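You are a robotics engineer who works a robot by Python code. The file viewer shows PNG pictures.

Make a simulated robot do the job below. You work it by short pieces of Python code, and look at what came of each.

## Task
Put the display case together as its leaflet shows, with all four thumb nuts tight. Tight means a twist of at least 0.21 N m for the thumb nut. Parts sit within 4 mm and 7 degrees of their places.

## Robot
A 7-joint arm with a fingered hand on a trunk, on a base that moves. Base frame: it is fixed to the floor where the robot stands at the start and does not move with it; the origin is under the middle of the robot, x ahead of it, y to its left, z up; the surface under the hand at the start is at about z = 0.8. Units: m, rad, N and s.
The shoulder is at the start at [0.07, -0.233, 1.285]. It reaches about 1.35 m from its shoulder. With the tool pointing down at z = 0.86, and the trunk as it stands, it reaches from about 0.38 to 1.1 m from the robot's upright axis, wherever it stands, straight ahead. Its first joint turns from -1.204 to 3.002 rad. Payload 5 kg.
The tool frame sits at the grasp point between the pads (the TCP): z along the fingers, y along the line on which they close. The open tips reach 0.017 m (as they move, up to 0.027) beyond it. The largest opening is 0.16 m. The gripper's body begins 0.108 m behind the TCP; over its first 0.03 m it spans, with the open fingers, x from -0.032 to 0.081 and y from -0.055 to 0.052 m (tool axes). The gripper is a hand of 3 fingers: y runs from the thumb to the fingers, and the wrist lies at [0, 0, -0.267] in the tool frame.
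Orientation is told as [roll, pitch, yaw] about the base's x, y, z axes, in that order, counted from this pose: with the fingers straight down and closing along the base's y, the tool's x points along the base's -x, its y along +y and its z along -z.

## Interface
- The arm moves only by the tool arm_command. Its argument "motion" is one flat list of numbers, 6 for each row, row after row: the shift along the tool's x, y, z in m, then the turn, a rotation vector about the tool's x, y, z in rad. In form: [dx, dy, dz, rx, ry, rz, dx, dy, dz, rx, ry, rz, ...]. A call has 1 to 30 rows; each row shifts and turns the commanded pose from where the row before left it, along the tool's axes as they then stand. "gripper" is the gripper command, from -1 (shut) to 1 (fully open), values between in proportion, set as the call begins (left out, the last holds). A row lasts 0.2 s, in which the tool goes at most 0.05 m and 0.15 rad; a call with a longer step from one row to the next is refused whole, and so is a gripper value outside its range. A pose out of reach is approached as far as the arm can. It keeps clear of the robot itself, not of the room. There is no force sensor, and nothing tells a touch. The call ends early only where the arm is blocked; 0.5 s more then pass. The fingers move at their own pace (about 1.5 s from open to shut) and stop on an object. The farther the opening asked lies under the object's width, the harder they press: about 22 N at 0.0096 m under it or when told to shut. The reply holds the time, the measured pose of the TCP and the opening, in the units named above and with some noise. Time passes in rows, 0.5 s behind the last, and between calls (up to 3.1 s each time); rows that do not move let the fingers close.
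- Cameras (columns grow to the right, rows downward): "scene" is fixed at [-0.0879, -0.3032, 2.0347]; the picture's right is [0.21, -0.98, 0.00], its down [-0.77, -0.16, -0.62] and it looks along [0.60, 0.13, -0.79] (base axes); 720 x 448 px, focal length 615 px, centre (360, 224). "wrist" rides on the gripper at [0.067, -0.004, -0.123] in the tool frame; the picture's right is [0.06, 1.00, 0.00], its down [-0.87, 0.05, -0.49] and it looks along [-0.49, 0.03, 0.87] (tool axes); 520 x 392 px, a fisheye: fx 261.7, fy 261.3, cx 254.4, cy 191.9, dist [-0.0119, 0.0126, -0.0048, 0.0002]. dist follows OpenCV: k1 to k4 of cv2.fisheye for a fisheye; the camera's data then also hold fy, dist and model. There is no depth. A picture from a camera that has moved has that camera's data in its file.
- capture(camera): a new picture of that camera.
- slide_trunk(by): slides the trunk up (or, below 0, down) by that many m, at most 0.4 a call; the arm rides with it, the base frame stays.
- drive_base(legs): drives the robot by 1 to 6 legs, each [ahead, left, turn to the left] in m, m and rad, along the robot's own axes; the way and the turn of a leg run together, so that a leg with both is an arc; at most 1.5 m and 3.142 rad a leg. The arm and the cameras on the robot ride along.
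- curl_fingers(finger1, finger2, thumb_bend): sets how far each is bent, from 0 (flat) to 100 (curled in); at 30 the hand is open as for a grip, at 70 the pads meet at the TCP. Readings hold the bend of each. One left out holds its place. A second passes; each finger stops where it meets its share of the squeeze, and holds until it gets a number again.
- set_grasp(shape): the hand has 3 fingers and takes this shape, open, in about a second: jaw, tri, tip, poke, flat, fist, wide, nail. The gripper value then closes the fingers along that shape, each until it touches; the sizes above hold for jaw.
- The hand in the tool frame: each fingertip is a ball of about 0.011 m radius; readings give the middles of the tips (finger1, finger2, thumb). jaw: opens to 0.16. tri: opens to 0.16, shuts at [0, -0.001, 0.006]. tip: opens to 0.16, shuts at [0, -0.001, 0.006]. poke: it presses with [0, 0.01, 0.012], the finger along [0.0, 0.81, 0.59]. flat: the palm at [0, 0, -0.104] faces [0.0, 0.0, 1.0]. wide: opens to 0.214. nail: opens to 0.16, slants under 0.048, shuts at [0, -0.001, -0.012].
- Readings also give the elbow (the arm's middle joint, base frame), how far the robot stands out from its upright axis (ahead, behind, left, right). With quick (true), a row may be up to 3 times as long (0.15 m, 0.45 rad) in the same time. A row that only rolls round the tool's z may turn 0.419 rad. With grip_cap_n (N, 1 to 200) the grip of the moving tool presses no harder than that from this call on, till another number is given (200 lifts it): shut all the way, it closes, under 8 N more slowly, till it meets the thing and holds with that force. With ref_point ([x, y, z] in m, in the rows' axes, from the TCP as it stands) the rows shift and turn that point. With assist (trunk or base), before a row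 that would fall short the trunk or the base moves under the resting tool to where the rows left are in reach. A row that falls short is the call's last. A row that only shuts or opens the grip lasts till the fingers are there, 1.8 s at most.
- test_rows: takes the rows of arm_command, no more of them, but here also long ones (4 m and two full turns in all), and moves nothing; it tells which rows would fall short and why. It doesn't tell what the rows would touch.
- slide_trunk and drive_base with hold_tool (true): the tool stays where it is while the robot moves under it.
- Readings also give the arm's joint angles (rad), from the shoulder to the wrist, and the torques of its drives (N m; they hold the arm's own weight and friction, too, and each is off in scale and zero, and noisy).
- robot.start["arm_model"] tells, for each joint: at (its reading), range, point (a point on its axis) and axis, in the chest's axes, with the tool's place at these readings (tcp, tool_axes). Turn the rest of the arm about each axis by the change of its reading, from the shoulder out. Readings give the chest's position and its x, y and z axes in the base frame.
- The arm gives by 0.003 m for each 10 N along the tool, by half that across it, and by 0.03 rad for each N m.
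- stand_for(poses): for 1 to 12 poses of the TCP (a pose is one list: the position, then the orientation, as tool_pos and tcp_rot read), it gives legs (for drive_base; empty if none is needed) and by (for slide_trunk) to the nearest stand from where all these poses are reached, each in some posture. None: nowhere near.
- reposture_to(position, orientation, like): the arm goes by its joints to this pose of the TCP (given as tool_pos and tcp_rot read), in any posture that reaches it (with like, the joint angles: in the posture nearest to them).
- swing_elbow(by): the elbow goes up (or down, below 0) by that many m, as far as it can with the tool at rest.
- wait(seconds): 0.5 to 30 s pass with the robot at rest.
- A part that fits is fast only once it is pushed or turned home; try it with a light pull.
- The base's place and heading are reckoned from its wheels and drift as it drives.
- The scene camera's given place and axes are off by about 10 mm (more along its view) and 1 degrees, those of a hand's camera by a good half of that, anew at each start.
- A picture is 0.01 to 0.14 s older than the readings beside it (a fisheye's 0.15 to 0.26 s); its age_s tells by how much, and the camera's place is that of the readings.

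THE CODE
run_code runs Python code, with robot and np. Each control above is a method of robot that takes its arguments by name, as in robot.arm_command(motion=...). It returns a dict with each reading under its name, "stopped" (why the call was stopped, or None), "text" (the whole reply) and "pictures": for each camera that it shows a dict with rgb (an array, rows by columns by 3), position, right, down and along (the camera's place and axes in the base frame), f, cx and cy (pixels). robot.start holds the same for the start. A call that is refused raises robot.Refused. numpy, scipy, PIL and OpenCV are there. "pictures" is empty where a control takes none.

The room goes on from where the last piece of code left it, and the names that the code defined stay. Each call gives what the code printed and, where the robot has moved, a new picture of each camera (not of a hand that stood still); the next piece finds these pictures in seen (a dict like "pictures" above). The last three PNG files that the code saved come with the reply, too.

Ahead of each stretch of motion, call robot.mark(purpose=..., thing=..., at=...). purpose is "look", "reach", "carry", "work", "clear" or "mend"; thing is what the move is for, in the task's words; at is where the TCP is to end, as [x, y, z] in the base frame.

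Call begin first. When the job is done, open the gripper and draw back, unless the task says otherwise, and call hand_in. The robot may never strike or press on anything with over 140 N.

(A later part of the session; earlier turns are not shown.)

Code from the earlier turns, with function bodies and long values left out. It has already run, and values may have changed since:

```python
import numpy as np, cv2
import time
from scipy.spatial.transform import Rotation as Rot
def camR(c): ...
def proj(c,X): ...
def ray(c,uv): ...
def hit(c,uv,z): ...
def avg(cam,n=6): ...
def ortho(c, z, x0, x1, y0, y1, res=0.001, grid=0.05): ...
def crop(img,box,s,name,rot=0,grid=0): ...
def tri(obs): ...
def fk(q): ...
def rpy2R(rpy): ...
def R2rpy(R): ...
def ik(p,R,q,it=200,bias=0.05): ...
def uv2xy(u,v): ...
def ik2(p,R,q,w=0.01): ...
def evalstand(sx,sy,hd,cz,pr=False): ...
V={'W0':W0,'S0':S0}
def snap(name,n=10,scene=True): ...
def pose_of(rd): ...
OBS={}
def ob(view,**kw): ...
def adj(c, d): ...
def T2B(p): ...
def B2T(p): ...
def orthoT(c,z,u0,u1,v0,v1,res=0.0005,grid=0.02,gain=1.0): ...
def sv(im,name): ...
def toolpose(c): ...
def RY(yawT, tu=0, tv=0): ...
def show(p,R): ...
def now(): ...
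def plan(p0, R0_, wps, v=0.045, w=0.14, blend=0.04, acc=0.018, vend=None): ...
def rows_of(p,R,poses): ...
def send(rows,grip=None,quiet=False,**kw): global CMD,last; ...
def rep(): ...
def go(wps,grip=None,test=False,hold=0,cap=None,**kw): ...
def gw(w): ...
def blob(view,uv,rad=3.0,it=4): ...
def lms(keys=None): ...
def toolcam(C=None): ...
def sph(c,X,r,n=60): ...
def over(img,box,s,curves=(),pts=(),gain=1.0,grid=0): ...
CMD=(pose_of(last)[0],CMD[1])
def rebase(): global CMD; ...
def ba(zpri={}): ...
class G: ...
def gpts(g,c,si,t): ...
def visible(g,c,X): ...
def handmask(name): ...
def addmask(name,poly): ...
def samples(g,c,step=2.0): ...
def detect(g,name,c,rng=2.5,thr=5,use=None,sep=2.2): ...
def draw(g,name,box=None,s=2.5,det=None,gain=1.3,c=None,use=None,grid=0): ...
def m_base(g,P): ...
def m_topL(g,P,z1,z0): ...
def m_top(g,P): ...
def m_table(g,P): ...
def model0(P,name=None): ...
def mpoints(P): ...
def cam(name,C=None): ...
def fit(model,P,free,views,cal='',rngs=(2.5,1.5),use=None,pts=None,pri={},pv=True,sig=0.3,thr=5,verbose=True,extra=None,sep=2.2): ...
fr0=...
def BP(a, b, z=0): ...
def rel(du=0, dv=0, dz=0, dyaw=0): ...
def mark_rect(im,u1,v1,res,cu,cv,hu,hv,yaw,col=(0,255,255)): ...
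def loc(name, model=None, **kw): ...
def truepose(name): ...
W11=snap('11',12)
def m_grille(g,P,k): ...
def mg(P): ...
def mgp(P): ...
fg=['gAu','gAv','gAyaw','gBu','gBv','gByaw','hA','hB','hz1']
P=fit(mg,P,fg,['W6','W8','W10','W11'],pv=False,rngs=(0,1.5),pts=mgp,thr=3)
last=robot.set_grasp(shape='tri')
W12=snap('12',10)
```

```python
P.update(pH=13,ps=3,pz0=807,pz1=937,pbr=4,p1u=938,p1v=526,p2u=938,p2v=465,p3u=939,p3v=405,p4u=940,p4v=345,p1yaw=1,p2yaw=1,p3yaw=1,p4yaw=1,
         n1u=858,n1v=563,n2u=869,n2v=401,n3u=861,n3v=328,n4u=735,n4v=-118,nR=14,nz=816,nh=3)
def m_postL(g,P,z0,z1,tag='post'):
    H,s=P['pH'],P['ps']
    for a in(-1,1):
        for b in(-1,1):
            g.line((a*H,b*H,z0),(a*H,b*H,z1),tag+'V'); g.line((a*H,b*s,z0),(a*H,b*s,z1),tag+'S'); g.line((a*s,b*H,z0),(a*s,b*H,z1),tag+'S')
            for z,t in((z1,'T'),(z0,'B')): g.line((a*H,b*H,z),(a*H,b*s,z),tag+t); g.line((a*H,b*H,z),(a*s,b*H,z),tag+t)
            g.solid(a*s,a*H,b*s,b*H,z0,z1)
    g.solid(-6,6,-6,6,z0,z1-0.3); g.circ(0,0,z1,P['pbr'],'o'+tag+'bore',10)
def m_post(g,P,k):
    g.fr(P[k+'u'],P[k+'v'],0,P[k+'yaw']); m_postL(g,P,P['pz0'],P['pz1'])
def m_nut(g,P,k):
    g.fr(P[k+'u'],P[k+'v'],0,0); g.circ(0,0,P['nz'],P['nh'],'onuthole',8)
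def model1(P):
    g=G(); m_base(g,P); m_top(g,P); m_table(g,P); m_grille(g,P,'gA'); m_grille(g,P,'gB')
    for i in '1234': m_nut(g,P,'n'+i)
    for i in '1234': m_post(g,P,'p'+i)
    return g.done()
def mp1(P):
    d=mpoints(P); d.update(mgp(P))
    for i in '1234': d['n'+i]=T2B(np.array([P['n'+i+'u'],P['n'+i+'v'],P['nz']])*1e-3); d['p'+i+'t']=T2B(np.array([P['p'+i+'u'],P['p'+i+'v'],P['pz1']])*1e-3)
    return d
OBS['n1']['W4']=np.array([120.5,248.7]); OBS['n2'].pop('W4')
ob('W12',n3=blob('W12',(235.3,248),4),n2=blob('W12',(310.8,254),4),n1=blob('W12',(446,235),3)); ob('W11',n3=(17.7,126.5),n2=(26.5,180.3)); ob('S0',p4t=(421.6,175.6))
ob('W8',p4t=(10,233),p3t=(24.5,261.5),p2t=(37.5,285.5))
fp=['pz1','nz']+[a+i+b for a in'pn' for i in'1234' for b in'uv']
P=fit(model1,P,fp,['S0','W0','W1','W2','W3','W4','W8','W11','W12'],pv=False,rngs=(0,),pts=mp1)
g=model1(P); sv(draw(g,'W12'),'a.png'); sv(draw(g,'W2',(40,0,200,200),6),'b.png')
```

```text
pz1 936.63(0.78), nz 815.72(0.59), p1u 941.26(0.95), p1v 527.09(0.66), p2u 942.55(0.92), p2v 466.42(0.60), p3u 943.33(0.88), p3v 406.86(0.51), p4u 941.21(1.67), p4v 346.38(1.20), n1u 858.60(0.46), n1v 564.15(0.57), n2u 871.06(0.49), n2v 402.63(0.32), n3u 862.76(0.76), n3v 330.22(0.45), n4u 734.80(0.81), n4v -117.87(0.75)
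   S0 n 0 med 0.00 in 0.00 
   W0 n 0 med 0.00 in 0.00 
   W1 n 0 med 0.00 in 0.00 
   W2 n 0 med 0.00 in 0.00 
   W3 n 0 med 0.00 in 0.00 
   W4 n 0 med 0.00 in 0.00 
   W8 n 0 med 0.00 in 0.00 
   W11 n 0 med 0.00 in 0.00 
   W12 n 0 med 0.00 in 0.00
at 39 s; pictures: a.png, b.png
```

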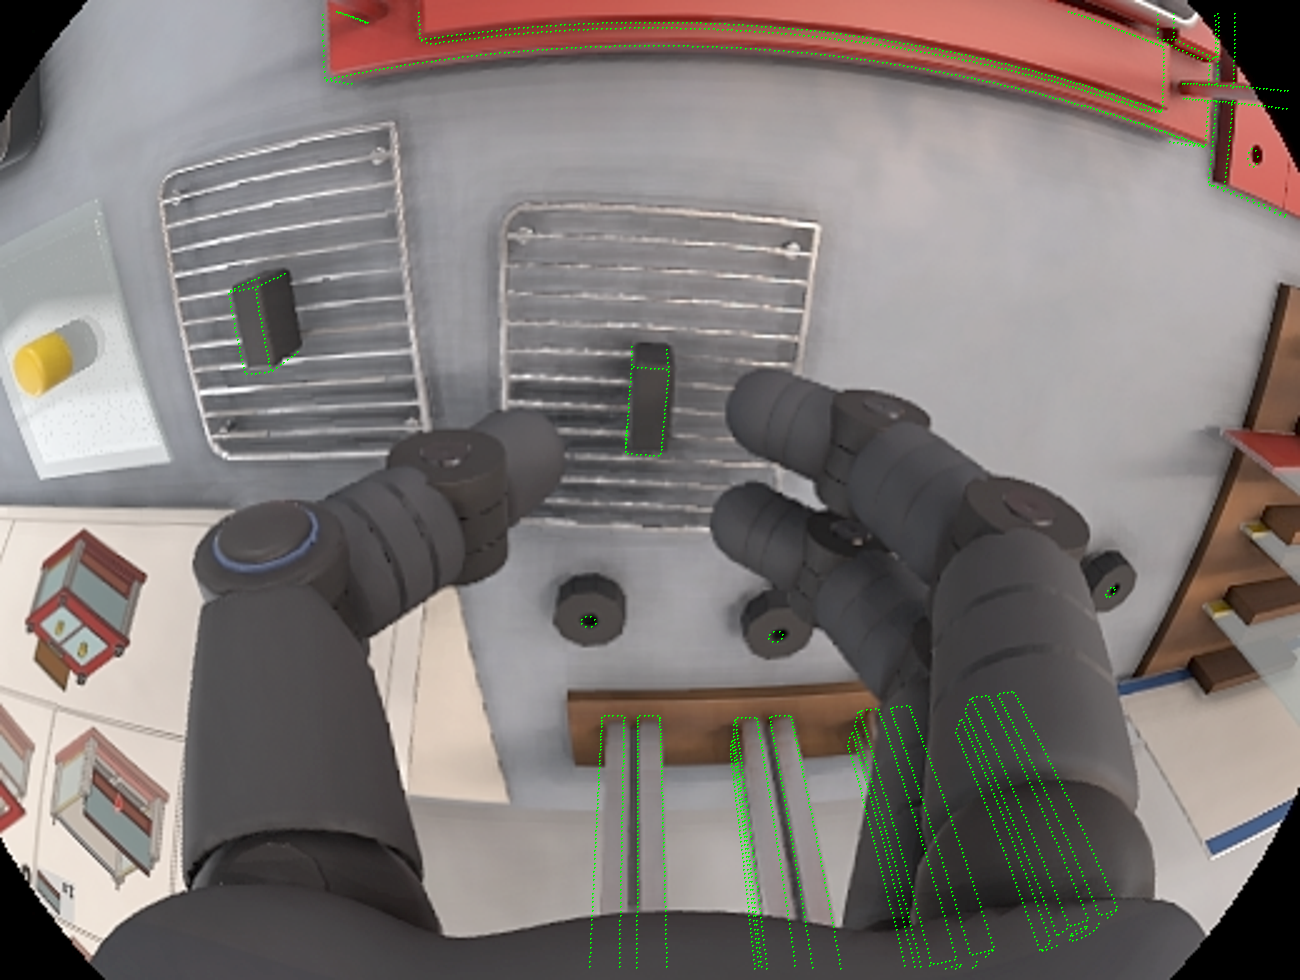

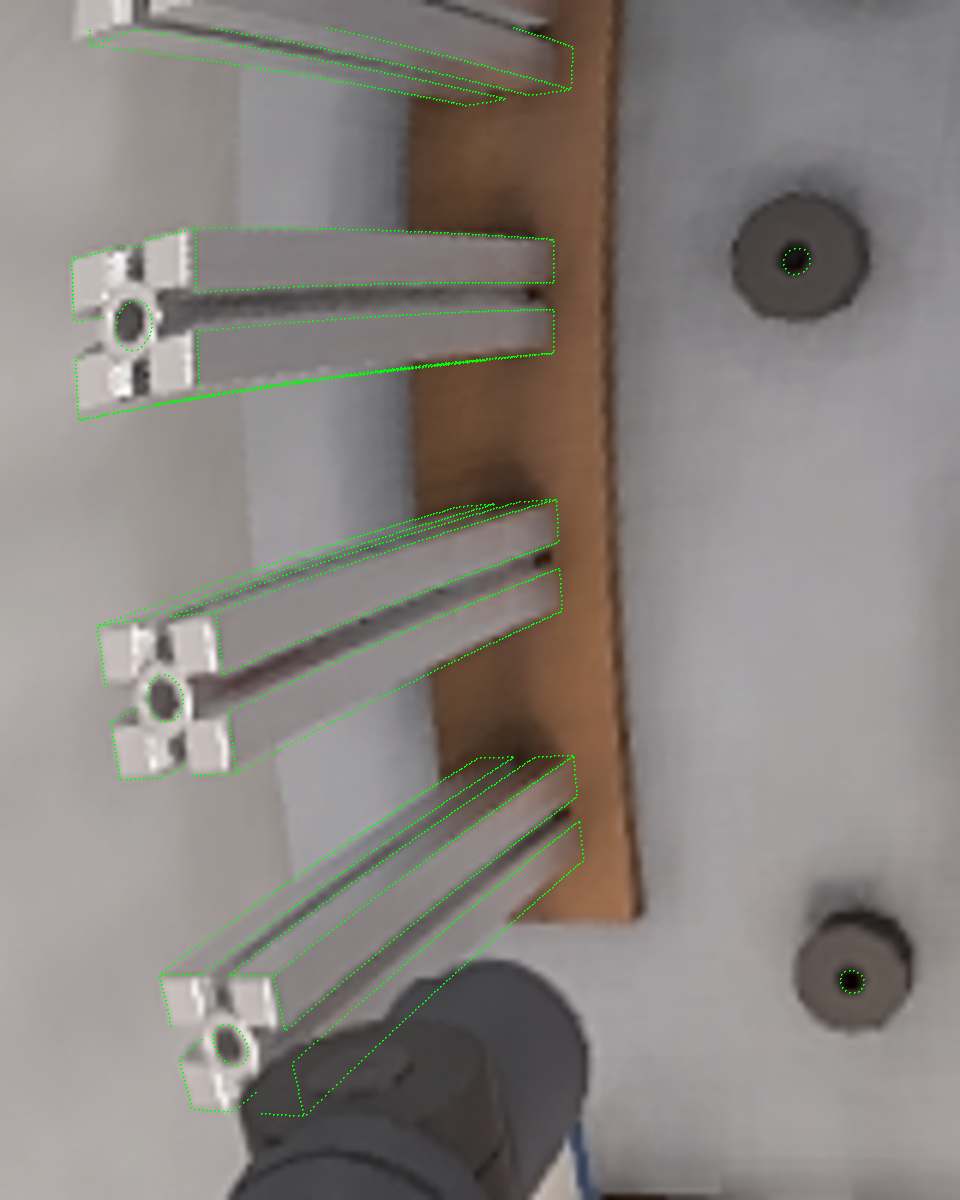

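```python
addmask('W12',[(380,0),(520,0),(520,40),(440,14)])
P['ps']=2.5
VS=['S0','W0','W1','W2','W3','W4','W6','W7','W8','W9','W10','W11','W12']
fr1=fr0+fp+fg+['pH','ps','pz0','pbr','nh']+['p%dyaw'%i for i in range(1,5)]
t0=time.time()
P=fit(model1,P,fr1,VS,cal='wsdk',rngs=(2,1.3),pts=mp1,pri=dict(zt=(800,1.5),ra=(75,0.15),rb=(125,0.15)))
print(time.time()-t0, toolcam()['position'])
for v in ('W12',):
    t=truepose(v); print(v,'fit ',show(*t)); print('   cam ',show(*toolpose(V[v]))); print('   read',show(*pose_of(V[v]['rd'])))
tc=toolcam()
cs=[sph(tc,np.array(x),0.011) for x in W12['rd']['fingertips']]
sv(over(W12['rgb'],(160,70,350,240),6,cs,gain=1.8),'a.png')
sv(orthoT(cam('W12'),0.807,0.68,0.85,0.16,0.42,0.00025,0.01),'b.png')
```

```text
bu 577.09(0.59), bv 399.99(0.59), byaw 0.90(0.12), bA 91.16(0.10), bB 141.69(0.15), zb 820.67(1.38), zr 828.89(1.38), zd 826.76(1.40), ai 64.09(0.08), ao 86.27(0.10), bi 114.08(0.12), bo 135.62(0.14), bl 109.43(0.12), al 59.56(0.09), dw 0.94(0.08), ra 74.97(0.07), rb 124.95(0.11), rr 2.68(0.02), zrod 972.20(1.64), tu 585.43(1.04), tv 711.69(0.70), tyaw -0.22(0.12), tA 91.87(0.11), tB 141.81(0.16), tz 809.66(1.38), tz0 800.20(1.38), wa 50.10(0.10), wb0 8.76(0.10), wb1 100.15(0.15), hr 3.99(0.05), tabu 449.67(1.37), tabv 872.91(0.97), tabyaw 0.90(0.12), zt 799.72(1.37), pz1 937.65(1.41), nz 815.91(1.40), p1u 939.80(0.79), p1v 526.02(0.78), p2u 940.78(0.71), p2v 466.25(0.75), p3u 941.89(0.65), p3v 406.42(0.74), p4u 943.10(0.62), p4v 346.50(0.74), n1u 858.38(0.83), n1v 563.76(0.70), n2u 870.83(0.63), n2v 402.42(0.65), n3u 862.28(0.60), n3v 329.43(0.64), n4u 733.69(1.03), n4v -117.65(0.74), gAu 771.55(0.57), gAv 350.69(0.56), gAyaw -2.98(0.39), gBu 741.77(0.54), gBv 230.09(0.54), gByaw 0.23(0.36), hA 13.68(0.08), hB 5.56(0.04), hz1 829.00(1.39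), pH 11.97(0.03), ps 2.21(0.03), pz0 807.33(1.41), pbr 3.31(0.07), nh 3.32(0.05), p1yaw 1.18(0.28), p2yaw 1.22(0.38), p3yaw 0.36(0.33), p4yaw 0.80(0.50)
  w [-0.59 -1.55 -9.26  1.51  3.98 -3.11] +- [0.5 0.8 1.3 1.2 1.5 1.8]
  s [ -8.37 -13.83  10.93  14.6    5.19  -8.43] +- [2.1 2.2 4.4 1.3 1.5 1.7]
  d [1.36 9.57 7.64] +- [1.8 1.8 2.2]
  k [ 3.08  0.59 -2.36 -1.09 -0.14] +- [0.6 1.1 1.1 0.4 2.7]
   S0 n 1049 med 0.15 in 0.94 
   W0 n 599 med 0.15 in 0.89 [ 0.   0.  -0.   0.  -0.6 -0.4]
   W1 n 811 med 0.12 in 0.92 [ 1.2  2.5 -0.5  0.8 -1.2 -0.3]
   W2 n 1535 med 0.12 in 0.94 [-3.2 -0.2  1.  -0.5  4.8 -0.2]
   W3 n 1534 med 0.10 in 0.93 [-1.4  2.6 -3.2  2.3  4.5  0.3]
   W4 n 933 med 0.09 in 0.91 [ 0.2 -1.1  1.  -0.5  0.9  0.3]
   W6 n 849 med 0.12 in 0.90 [ 0.9  0.8  0.2  1.3  0.2 -2.2]
   W7 n 1202 med 0.13 in 0.94 [-0.1  0.5 -1.3  0.4  1.1  0.2]
   W8 n 1195 med 0.14 in 0.90 [ 0.2  0.6  0.7 -0.1  1.3  0. ]
   W9 n 1224 med 0.17 in 0.85 [-0.3 -0.3 -0.5 -0.3  0.2  1.2]
   W10 n 1356 med 0.16 in 0.86 [-0.9 -0.4  0.2  0.4 -0.2  0.3]
   W11 n 1355 med 0.13 in 0.93 [ 0.5 -0.7 -0.6 -0.4 -0.4 -0.5]
   W12 n 700 med 0.30 in 0.74 [-0.1 -0.1  0.2 -1.3 -3.6  1.2]
12.750032901763916 [ 0.072857   -0.005374   -0.13000091]
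W12 fit  uvz [770.6 347.4 870.8] yaw -3.80 zaxis(u,v) [-3.7 -7.6] mrad
   cam  uvz [770.4 348.  871. ] yaw -3.64 zaxis(u,v) [-5. -5.] mrad
   read uvz [771.  348.9 872. ] yaw -3.57 zaxis(u,v) [-4.2 -3.7] mrad
at 39 s; pictures: a.png, b.png
```

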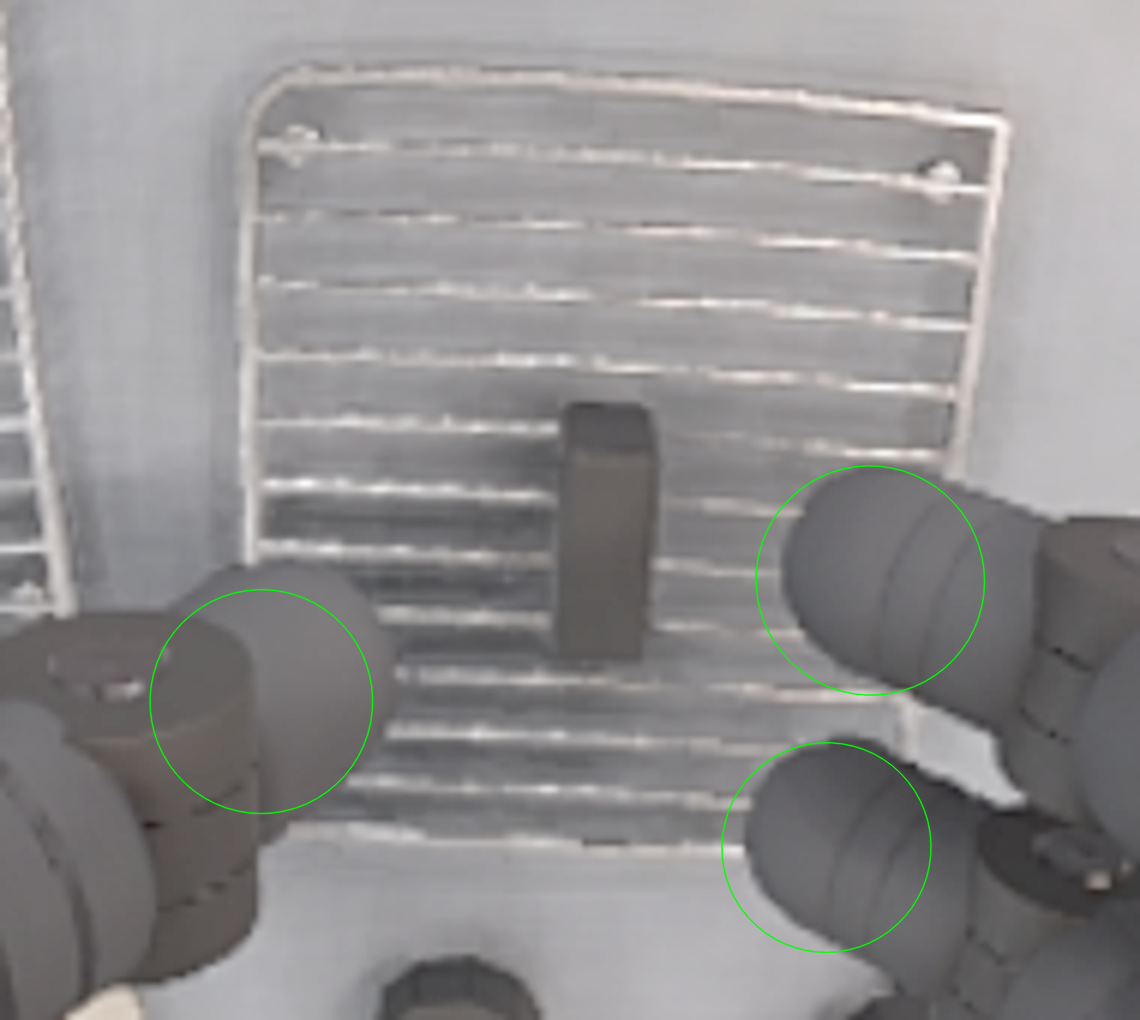

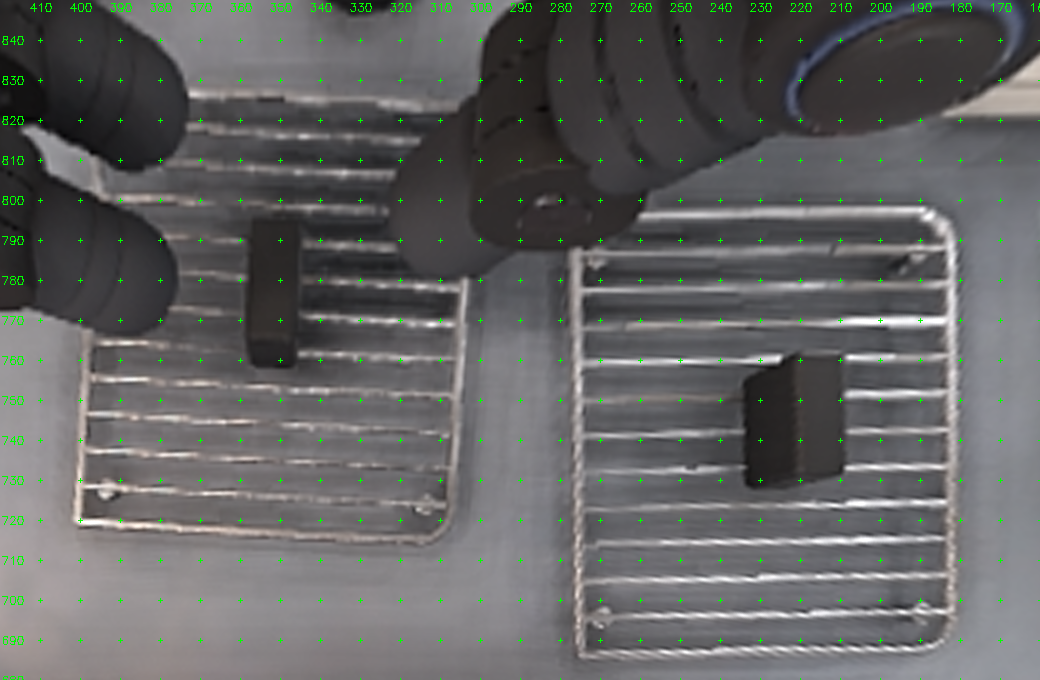

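```python
def cur(view=None):
    # best estimate of the tool pose
    a=now(); b=pose_of(last); Rm=Rot.from_matrix([a[1],b[1]]).mean().as_matrix()
    return 0.5*(a[0]+b[0]),Rm
def aim(tgt,yaw=None,frm=None):
    # commanded target that brings the true pose (frm) to tgt (table m)
    p,R=frm or cur(); q=B2T(CMD[0])+np.array(tgt)-B2T(p)
    if yaw is None: return q,CMD[1]
    Rt=yaw if np.ndim(yaw) else RY(yaw)
    return q,Rt@R.T@CMD[1]
print(show(*cur()))
go([aim((0.7715,0.3507,0.8285),-3.2,truepose('W12'))],v=0.02)
send([np.zeros(6)],grip=-1,grip_cap_n=12); print(last['fingertips'],show(*cur()))
zg=cur()[0][2]
```

```text
uvz [770.7 348.5 871.5] yaw -3.61 zaxis(u,v) [-4.6 -4.3] mrad
t 40.4 cmd  uvz [772.9 354.  829.7] yaw -3.00 zaxis(u,v) [3.6 7.6] mrad
   meas uvz [771.9 353.1 829.3] yaw -3.11 zaxis(u,v) [-3.8  4.2] mrad w 0.0367 bend [61.0, 61.0, 61.0]
   q [0.152, 1.801, -0.679, 1.555, -1.047, 0.232, 0.941] tau [12.86, 79.88, 16.5, -5.17, 0.09, -0.05, 0.1]
t 42.5 cmd  uvz [772.9 354.  829.7] yaw -3.00 zaxis(u,v) [3.6 7.6] mrad
   meas uvz [772.6 353.1 830.1] yaw -3.11 zaxis(u,v) [-2.8  4.2] mrad w 0.0101 bend [68.0, 68.0, 68.0]
   q [0.152, 1.801, -0.681, 1.557, -1.044, 0.232, 0.942] tau [12.58, 79.46, 15.94, -5.41, 0.0, 0.03, 0.07]
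[[0.0149, 0.0145, 0.0062], [-0.0146, 0.0155, 0.006], [-0.0002, -0.014, 0.0033]] uvz [772.6 352.5 829.7] yaw -3.22 zaxis(u,v) [-2.4  3.4] mrad
at 43 s; pictures: scene, wrist
```

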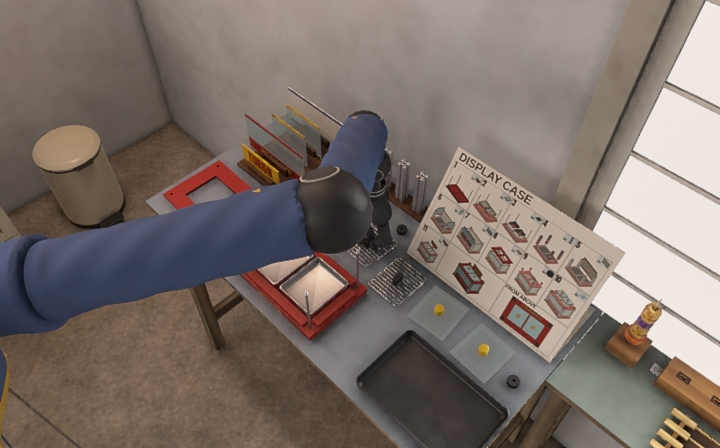

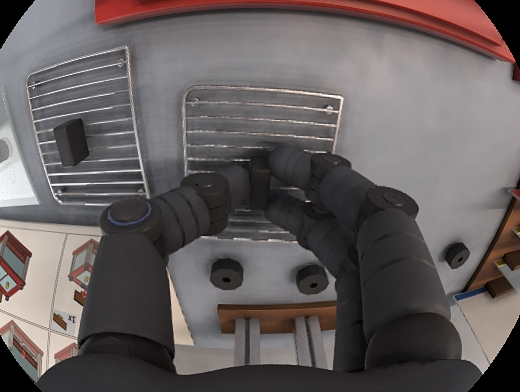

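```python
W13=snap('13',6)
Rb=Rot.from_rotvec(T2B([-0.004,0.004,0])).as_matrix(); CMD=(cur()[0],Rb@CMD[1]); print(show(*CMD))
robot.mark(purpose='carry',thing='first grille',at=list(T2B((0.575,0.458,0.852))))
go([((0.770,0.355,0.89),-3),((0.575,0.458,0.89),1.0)],blend=0.035,hold=2)
W14=snap('14',8); print(show(*now()))
addmask('W14',[(175,75),(352,88),(335,250),(180,245)])
sv(draw(model0(P),'W14'),'a.png')
```

```text
uvz [772.6 352.5 829.7] yaw -3.00 zaxis(u,v) [-0.4  3.6] mrad
t 44.8 cmd  uvz [575. 458. 890.] yaw 1.00 zaxis(u,v) [-0.  0.] mrad
   meas uvz [574.  457.9 890.9] yaw 0.96 zaxis(u,v) [-0.1  4. ] mrad w 0.0101 bend [68.0, 68.0, 68.0]
   q [0.288, 1.943, -0.721, 2.122, -1.037, 0.094, 1.311] tau [9.71, 63.75, 15.73, -2.74, 0.2, 0.04, 0.06]
uvz [573.3 455.9 891.5] yaw 1.00 zaxis(u,v) [0.8 2.6] mrad
at 45 s; pictures: scene, wrist, a.png
```

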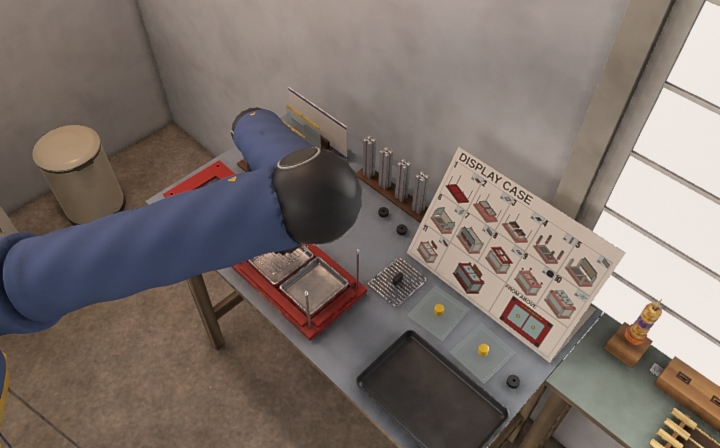

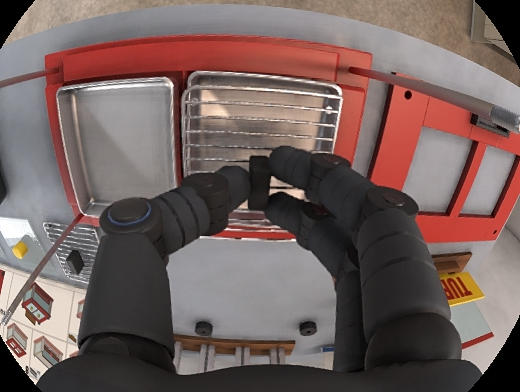

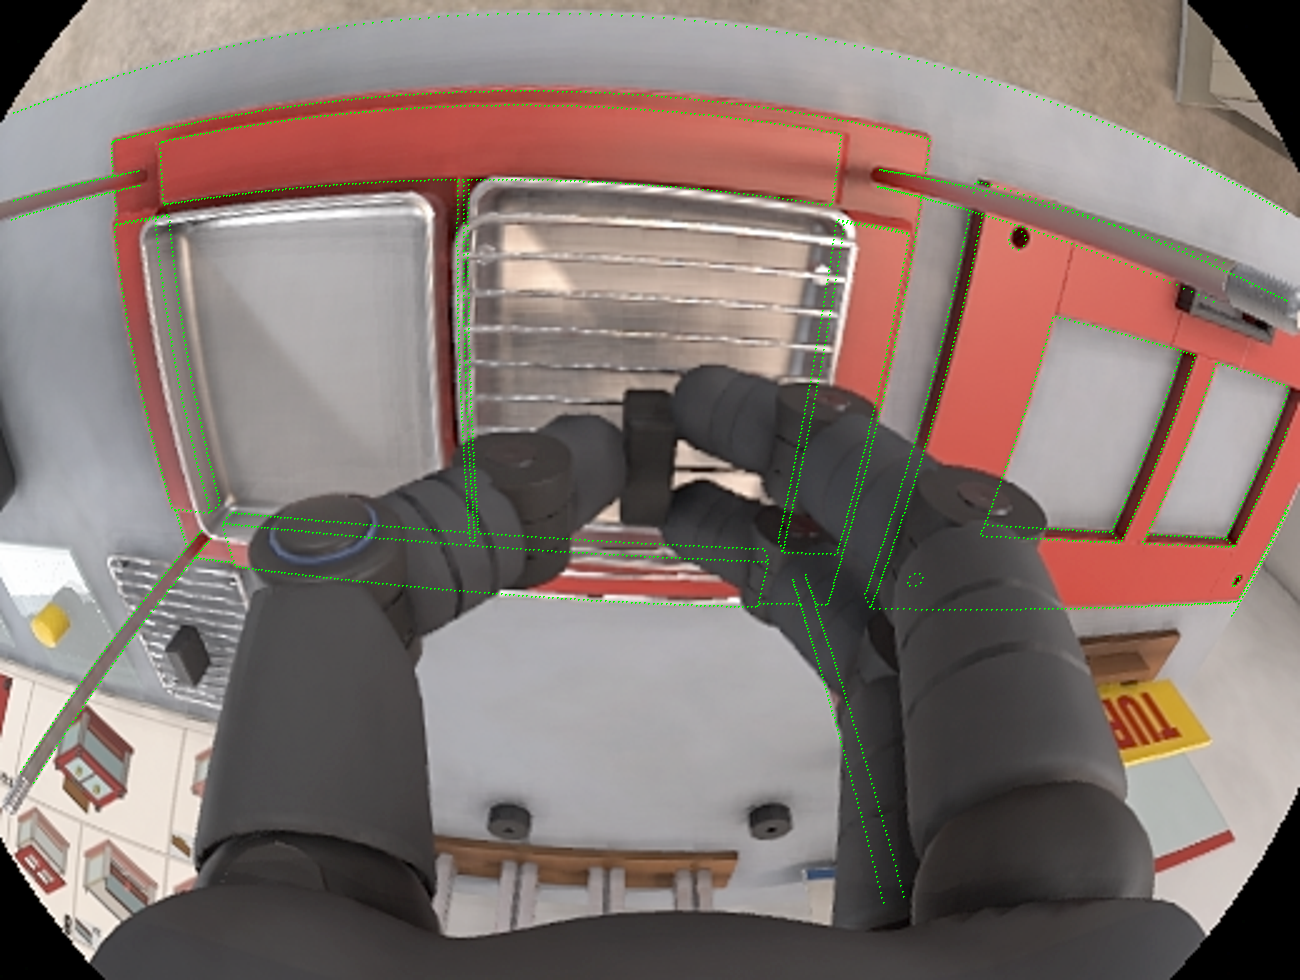

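```python
def m_trays(g,P):
    g.fr(P['bu'],P['bv'],0,P['byaw']); g.solid(-63,62,-112,112,P['zb'],843)
def model2(P):
    g=G(); m_base(g,P); m_trays(g,P); m_top(g,P); m_table(g,P); return g.done()
loc('W14',model2); t=truepose('W14'); print(show(*t))
c=cam('W14')
a=mark_rect(orthoT(c,0.8425,0.50,0.66,0.38,0.54,0.00025,0.01),0.66,0.54,0.00025,574.8,458,61,53,P['byaw'])
b=mark_rect(orthoT(c,0.8075+t[0][2]-0.8297,0.50,0.66,0.38,0.54,0.00025,0.01),0.66,0.54,0.00025,574.8,458,55.5,47.5,P['byaw'])
sv(np.hstack([a,b]),'a.png')
```

```text
W14 n 1564 med 0.16 in 0.84 [-0.6  0.1  0.9 -0.7 -0.4  1. ]
uvz [573.9 455.2 890.8] yaw 0.94 zaxis(u,v) [1.4 2.8] mrad
at 45 s; pictures: a.png
```

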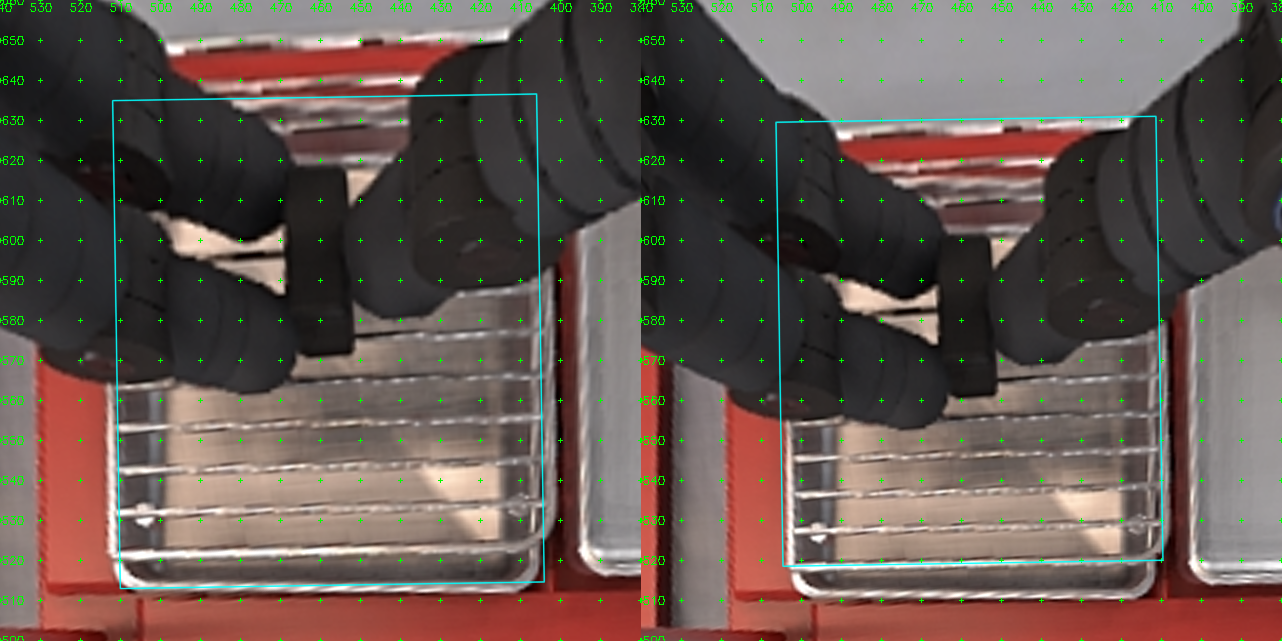

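```python
go([rel(0.7,2.3,-17,0),rel(0.7,2.3,851.5-890.8,0)],v=[0.02,0.009],blend=0.004)
robot.mark(purpose='clear',thing='first grille',at=list(T2B((0.575,0.458,0.90))))
send([np.zeros(6)],grip=gw(0.036))
rebase()
robot.mark(purpose='reach',thing='second grille',at=list(T2B((0.7418,0.230,0.828))))
go([((0.575,0.458,0.90),1),((0.735,0.37,0.90),1),((0.7418,0.230,0.895),0.9),((0.7418,0.230,0.862),0.9)],blend=[0.025,0.05,0.02],hold=2)
W15=snap('15',8); print(show(*now()))
sv(orthoT(cam('W15'),0.807,0.67,0.82,0.16,0.30,0.00025,0.01),'a.png')
```

```text
t 46.0 cmd  uvz [575.7 460.3 850.7] yaw 1.00 zaxis(u,v) [-0.  0.] mrad
   meas uvz [574.6 460.2 852.8] yaw 0.96 zaxis(u,v) [1.9 7. ] mrad w 0.01 bend [68.0, 68.0, 68.0]
   q [0.262, 1.89, -0.74, 2.096, -1.016, 0.044, 1.299] tau [7.82, 60.12, 12.91, -1.75, 0.08, 0.14, -0.02]
t 47.5 cmd  uvz [575.7 460.3 850.7] yaw 1.00 zaxis(u,v) [-0.  0.] mrad
   meas uvz [576.  459.2 851.8] yaw 0.96 zaxis(u,v) [0.9 6. ] mrad w 0.0432 bend [62.0, 60.0, 58.0]
   q [0.262, 1.888, -0.742, 2.096, -1.016, 0.042, 1.297] tau [8.28, 62.13, 15.15, -2.44, 0.3, -0.02, 0.01]
t 50.5 cmd  uvz [741.8 230.  862. ] yaw 0.90 zaxis(u,v) [-0. -0.] mrad
   meas uvz [741.1 230.7 859.8] yaw 0.96 zaxis(u,v) [-1.1  6. ] mrad w 0.0356 bend [61.0, 61.0, 61.0]
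   q [0.305, 1.983, -1.052, 1.62, -0.829, 0.356, 0.829] tau [5.09, 75.8, 13.74, -8.15, -0.09, -0.04, 0.04]
uvz [740.9 229.9 860.6] yaw 0.97 zaxis(u,v) [1.1 5.2] mrad
at 50 s; pictures: scene, wrist, a.png
```

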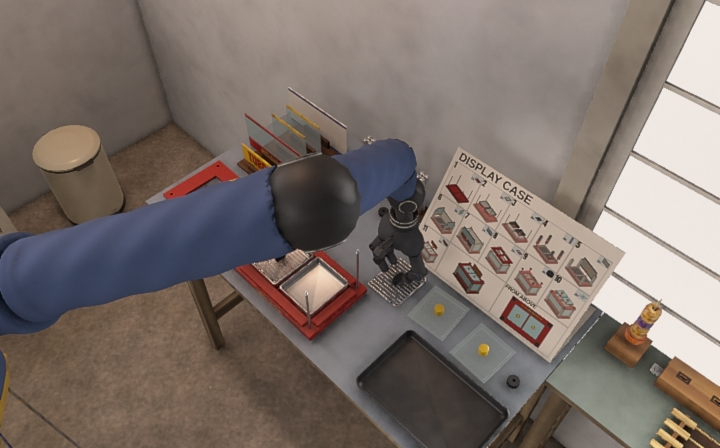

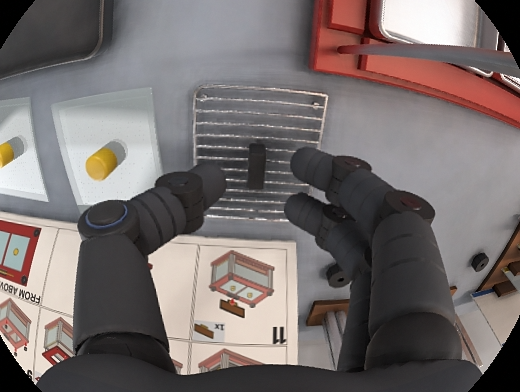

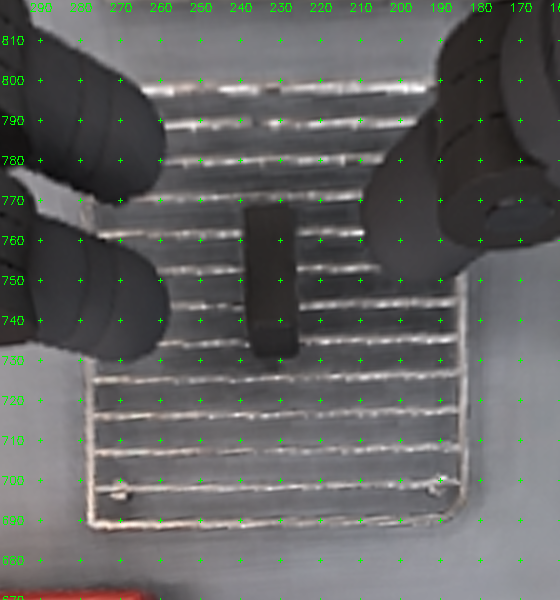

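```python
go([aim((0.7436,0.2312,0.8290),0.7,now())],v=0.02)
send([np.zeros(6)],grip=-1,grip_cap_n=12); zg=cur()[0][2]; print(show(*cur()))
assert 0.007<last['gripper_width']<0.014
rebase()
robot.mark(purpose='carry',thing='second grille',at=list(T2B((0.578,0.342,0.852))))
go([((0.744,0.24,0.885),0.9),((0.742,0.362,0.89),0.9),((0.5785,0.343,0.885),0.9)],blend=0.03,hold=2)
W16=snap('16',8); addmask('W16',[(170,65),(356,80),(335,250),(180,245)])
loc('W16',model2); t=truepose('W16'); print(show(*t)); c=cam('W16')
a=mark_rect(orthoT(c,0.8425,0.50,0.66,0.27,0.53,0.0003,0.01),0.66,0.53,0.0003,578.3,342.3,61,53,P['byaw'])
b=mark_rect(orthoT(c,0.8075+t[0][2]-zg,0.50,0.66,0.27,0.42,0.0003,0.01),0.66,0.42,0.0003,578.3,342.3,55.5,47.5,P['byaw'])
sv(np.hstack([a,b]),'a.png')
```

```text
t 51.4 cmd  uvz [744.5 231.3 830.4] yaw 0.63 zaxis(u,v) [-1.1 -5.2] mrad
   meas uvz [743.  231.7 827.9] yaw 0.50 zaxis(u,v) [ 0. -1.] mrad w 0.0356 bend [61.0, 61.0, 61.0]
   q [0.295, 1.939, -1.061, 1.599, -0.817, 0.325, 0.838] tau [6.18, 78.67, 13.65, -7.45, 0.14, 0.02, 0.04]
t 53.2 cmd  uvz [744.5 231.3 830.4] yaw 0.63 zaxis(u,v) [-1.1 -5.2] mrad
   meas uvz [743.1 231.6 828.1] yaw 0.50 zaxis(u,v) [ 0. -1.] mrad w 0.0099 bend [69.0, 69.0, 67.0]
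   q [0.295, 1.939, -1.061, 1.6, -0.817, 0.325, 0.838] tau [6.67, 78.34, 13.84, -7.76, -0.03, -0.02, 0.15]
uvz [743.3 231.3 828.9] yaw 0.48 zaxis(u,v) [ 0.3 -1.6] mrad
t 55.7 cmd  uvz [578.5 343.  885. ] yaw 0.90 zaxis(u,v) [-0. -0.] mrad
   meas uvz [579.8 343.8 885.3] yaw 0.84 zaxis(u,v) [2.9 5. ] mrad w 0.0099 bend [69.0, 69.0, 67.0]
   q [0.384, 2.091, -1.031, 2.093, -0.833, 0.143, 1.141] tau [3.81, 62.56, 14.22, -4.58, -0.1, 0.03, 0.04]

   W16 n 1322 med 0.23 in 0.69 [-0.5 -0.2  0.8 -1.1  0.7  1.1]
uvz [579.  341.6 885. ] yaw 0.75 zaxis(u,v) [4.6 2.2] mrad
at 56 s; pictures: scene, wrist, a.png
```

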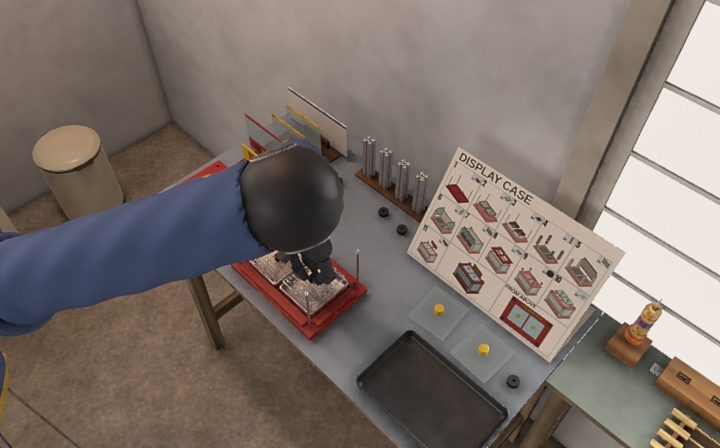

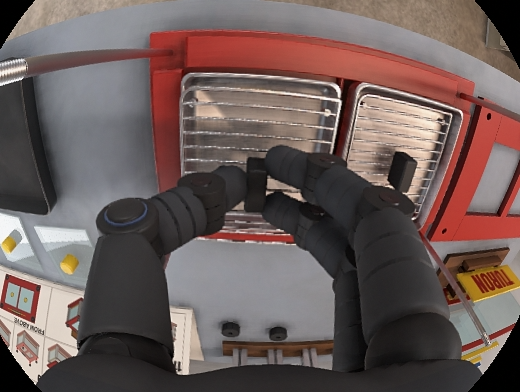

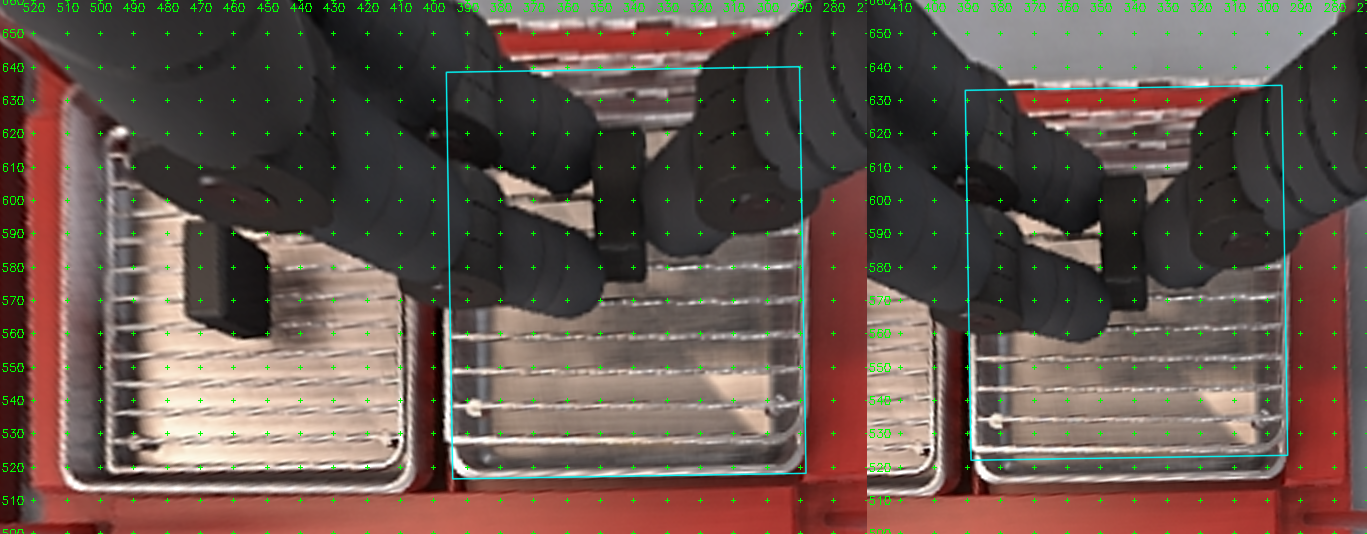

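```python
go([rel(-1.8,0.6,-14,0.1),rel(-1.8,0.6,851.0-885.0,0.1)],v=[0.02,0.009],blend=0.004)
robot.mark(purpose='clear',thing='second grille',at=list(T2B((0.578,0.342,0.90))))
send([np.zeros(6)],grip=gw(0.042))
def hitplane(c,uv,axis,val,T=True):
    o=np.asarray(c['position']);d=ray(c,uv)
    if T: o,d=B2T(o),B2T(d)
    return o+d*(val-o[axis])/d[axis]
c=cam('S1')
print('leaflet BL',hitplane(c,(406.3,251.5),2,0.802),'TL',hitplane(c,(458.3,147),1,0.275),'BR',hitplane(c,(550.5,362.5),2,0.802))
print('wall floor',hitplane(c,(172,122),2,0),hitplane(c,(200,143),2,0),hitplane(cam('W1'),(290,277),2,0),hitplane(cam('W1'),(240,218),2,0))
print('table back',hitplane(cam('W12'),(215,322),2,0.8),hitplane(cam('W2'),(81,60),2,0.8))
tc=toolcam()
for n,uv,x in [('ring',(104,214),0.013),('ring outer',(78,222),0.011),('thumb dist joint',(178,182),0.011),('f1 dist joint',(352,162),0.026),('f1 mid joint',(410,203),0.027),('f1 mid outer',(436,212),0.027),('f1 prox outer',(452,340),0.027)]:
    print(n,hitplane(tc,uv,0,x,False).round(4))
sv(over(V['W2']['rgb'],(45,30,85,75),20,gain=1.0,grid=10),'a.png')
sv(over(V['S15']['rgb'],(350,170,450,310),8,gain=1.6,grid=10),'b.png')
```

```text
t 56.8 cmd  uvz [576.7 343.6 851. ] yaw 1.00 zaxis(u,v) [-0. -0.] mrad
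   meas uvz [577.5 344.  853.2] yaw 0.84 zaxis(u,v) [0.9 5. ] mrad w 0.01 bend [69.0, 69.0, 67.0]
   q [0.372, 2.047, -1.061, 2.079, -0.808, 0.101, 1.138] tau [3.94, 63.45, 12.71, -3.32, -0.06, -0.15, 0.04]
t 58.3 cmd  uvz [576.7 343.6 851. ] yaw 1.00 zaxis(u,v) [-0. -0.] mrad
   meas uvz [579.3 343.9 853.1] yaw 0.84 zaxis(u,v) [2.9 5. ] mrad w 0.0508 bend [57.0, 60.0, 56.0]
   q [0.372, 2.046, -1.059, 2.077, -0.808, 0.099, 1.138] tau [3.44, 61.72, 12.46, -2.59, 0.09, 0.03, 0.1]
leaflet BL [0.82534394 0.27673349 0.802     ] TL [0.96946358 0.275      1.06516006] BR [ 0.83166112 -0.14734756  0.802     ]
wall floor [1.048224   1.97074832 0.        ] [1.06074744 1.7544891  0.        ] [1.03965515 1.96996465 0.        ] [1.04379108e+00 1.35761163e+00 2.22044605e-16]
table back [1.02059252 0.29218647 0.8       ] [1.01831517 0.41362468 0.8       ]
ring [ 0.013  -0.0644 -0.0498]
ring outer [ 0.011  -0.0762 -0.0549]
thumb dist joint [ 0.011  -0.04   -0.0141]
f1 dist joint [ 0.026   0.05   -0.0082]
f1 mid joint [ 0.027   0.0624 -0.0501]
f1 mid outer [ 0.027   0.0731 -0.0564]
f1 prox outer [ 0.027   0.0427 -0.1116]
at 58 s; pictures: scene, wrist, a.png, b.png
```

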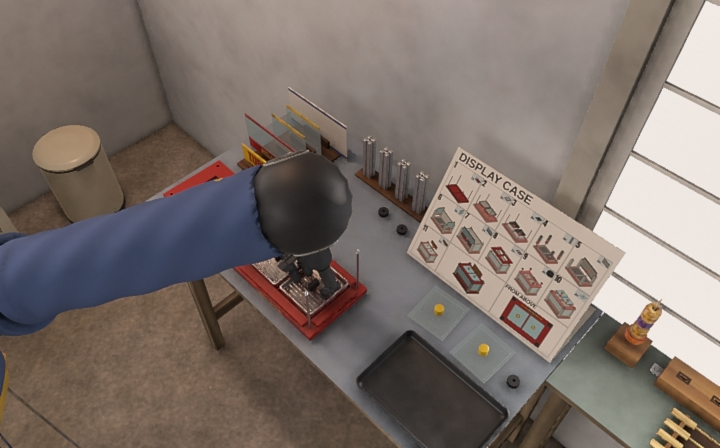

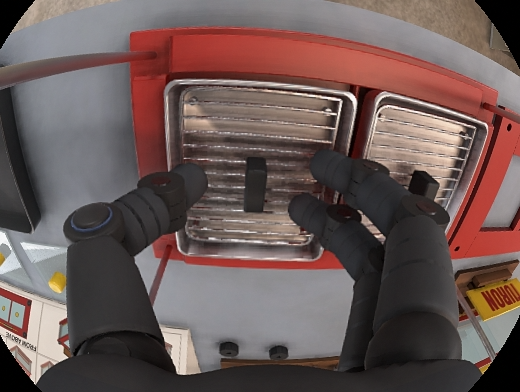

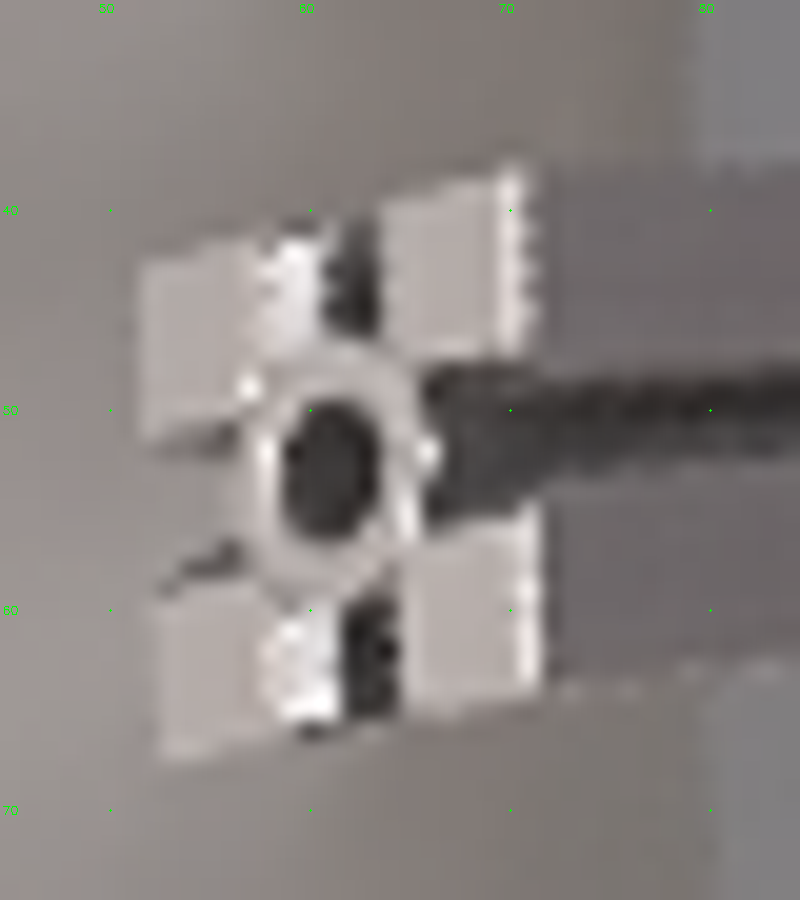

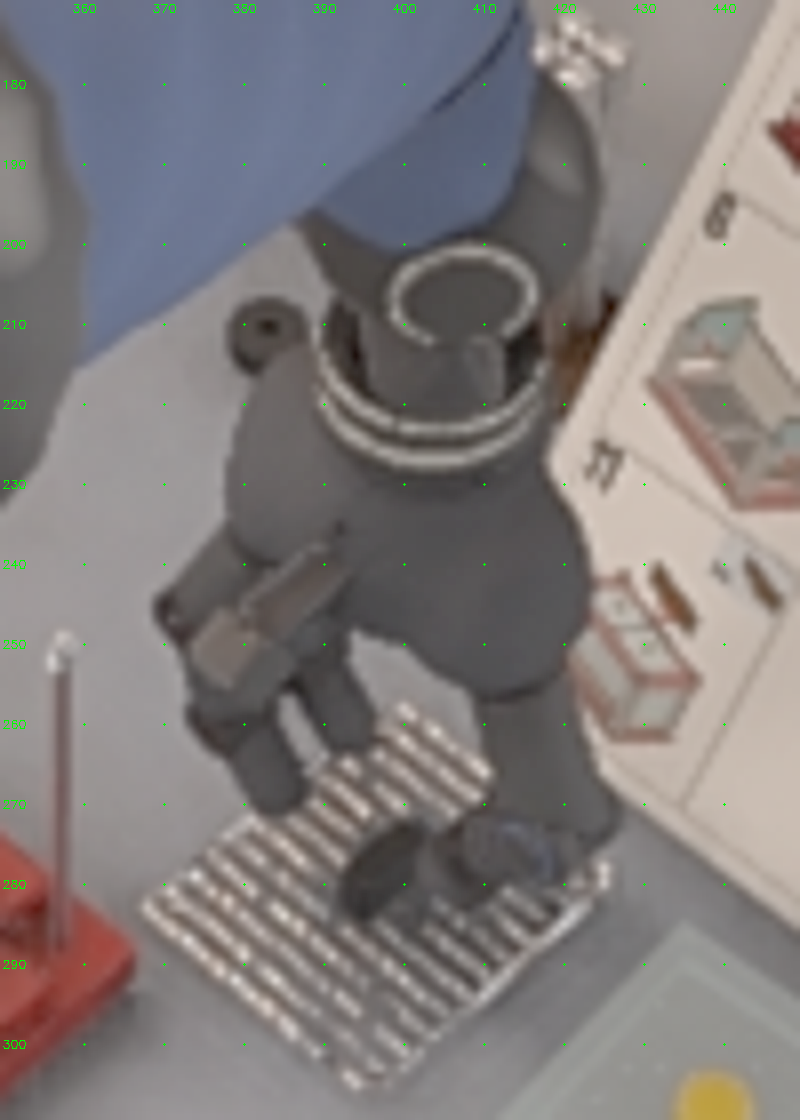

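```python
rebase()
robot.mark(purpose='reach',thing='first post',at=list(T2B((0.9398,0.526,0.908))))
wp=[((0.579,0.346,0.93),1),((0.70,0.41,1.01),35),((0.9398,0.526,1.005),91),((0.9398,0.526,0.968),91)]
go(wp,test=True,blend=[0.04,0.06,0.02])
go(wp,grip=gw(0.046),blend=[0.04,0.06,0.02],hold=2)
W17=snap('17',10); print(show(*now()))
```

```text
16 every row is in reach
fingertips at the last pose, as now bent (base frame): [[1.033, -0.071, 0.961], [1.055, -0.05, 0.961], [1.105, -0.099, 0.964]]
t 62.1 cmd  uvz [939.8 526.  968. ] yaw 91.00 zaxis(u,v) [-0. -0.] mrad
   meas uvz [937.  526.1 968.2] yaw 91.02 zaxis(u,v) [-0.1  7. ] mrad w 0.0464 bend [59.0, 59.0, 58.0]
   q [-0.787, 2.232, -0.113, 1.134, -0.735, 0.796, -0.466] tau [31.3, 49.72, 7.57, -15.0, 0.18, -0.1, 0.11]
uvz [937.4 526.7 968.4] yaw 91.06 zaxis(u,v) [2.3 6.1] mrad
at 62 s; pictures: scene, wrist
```

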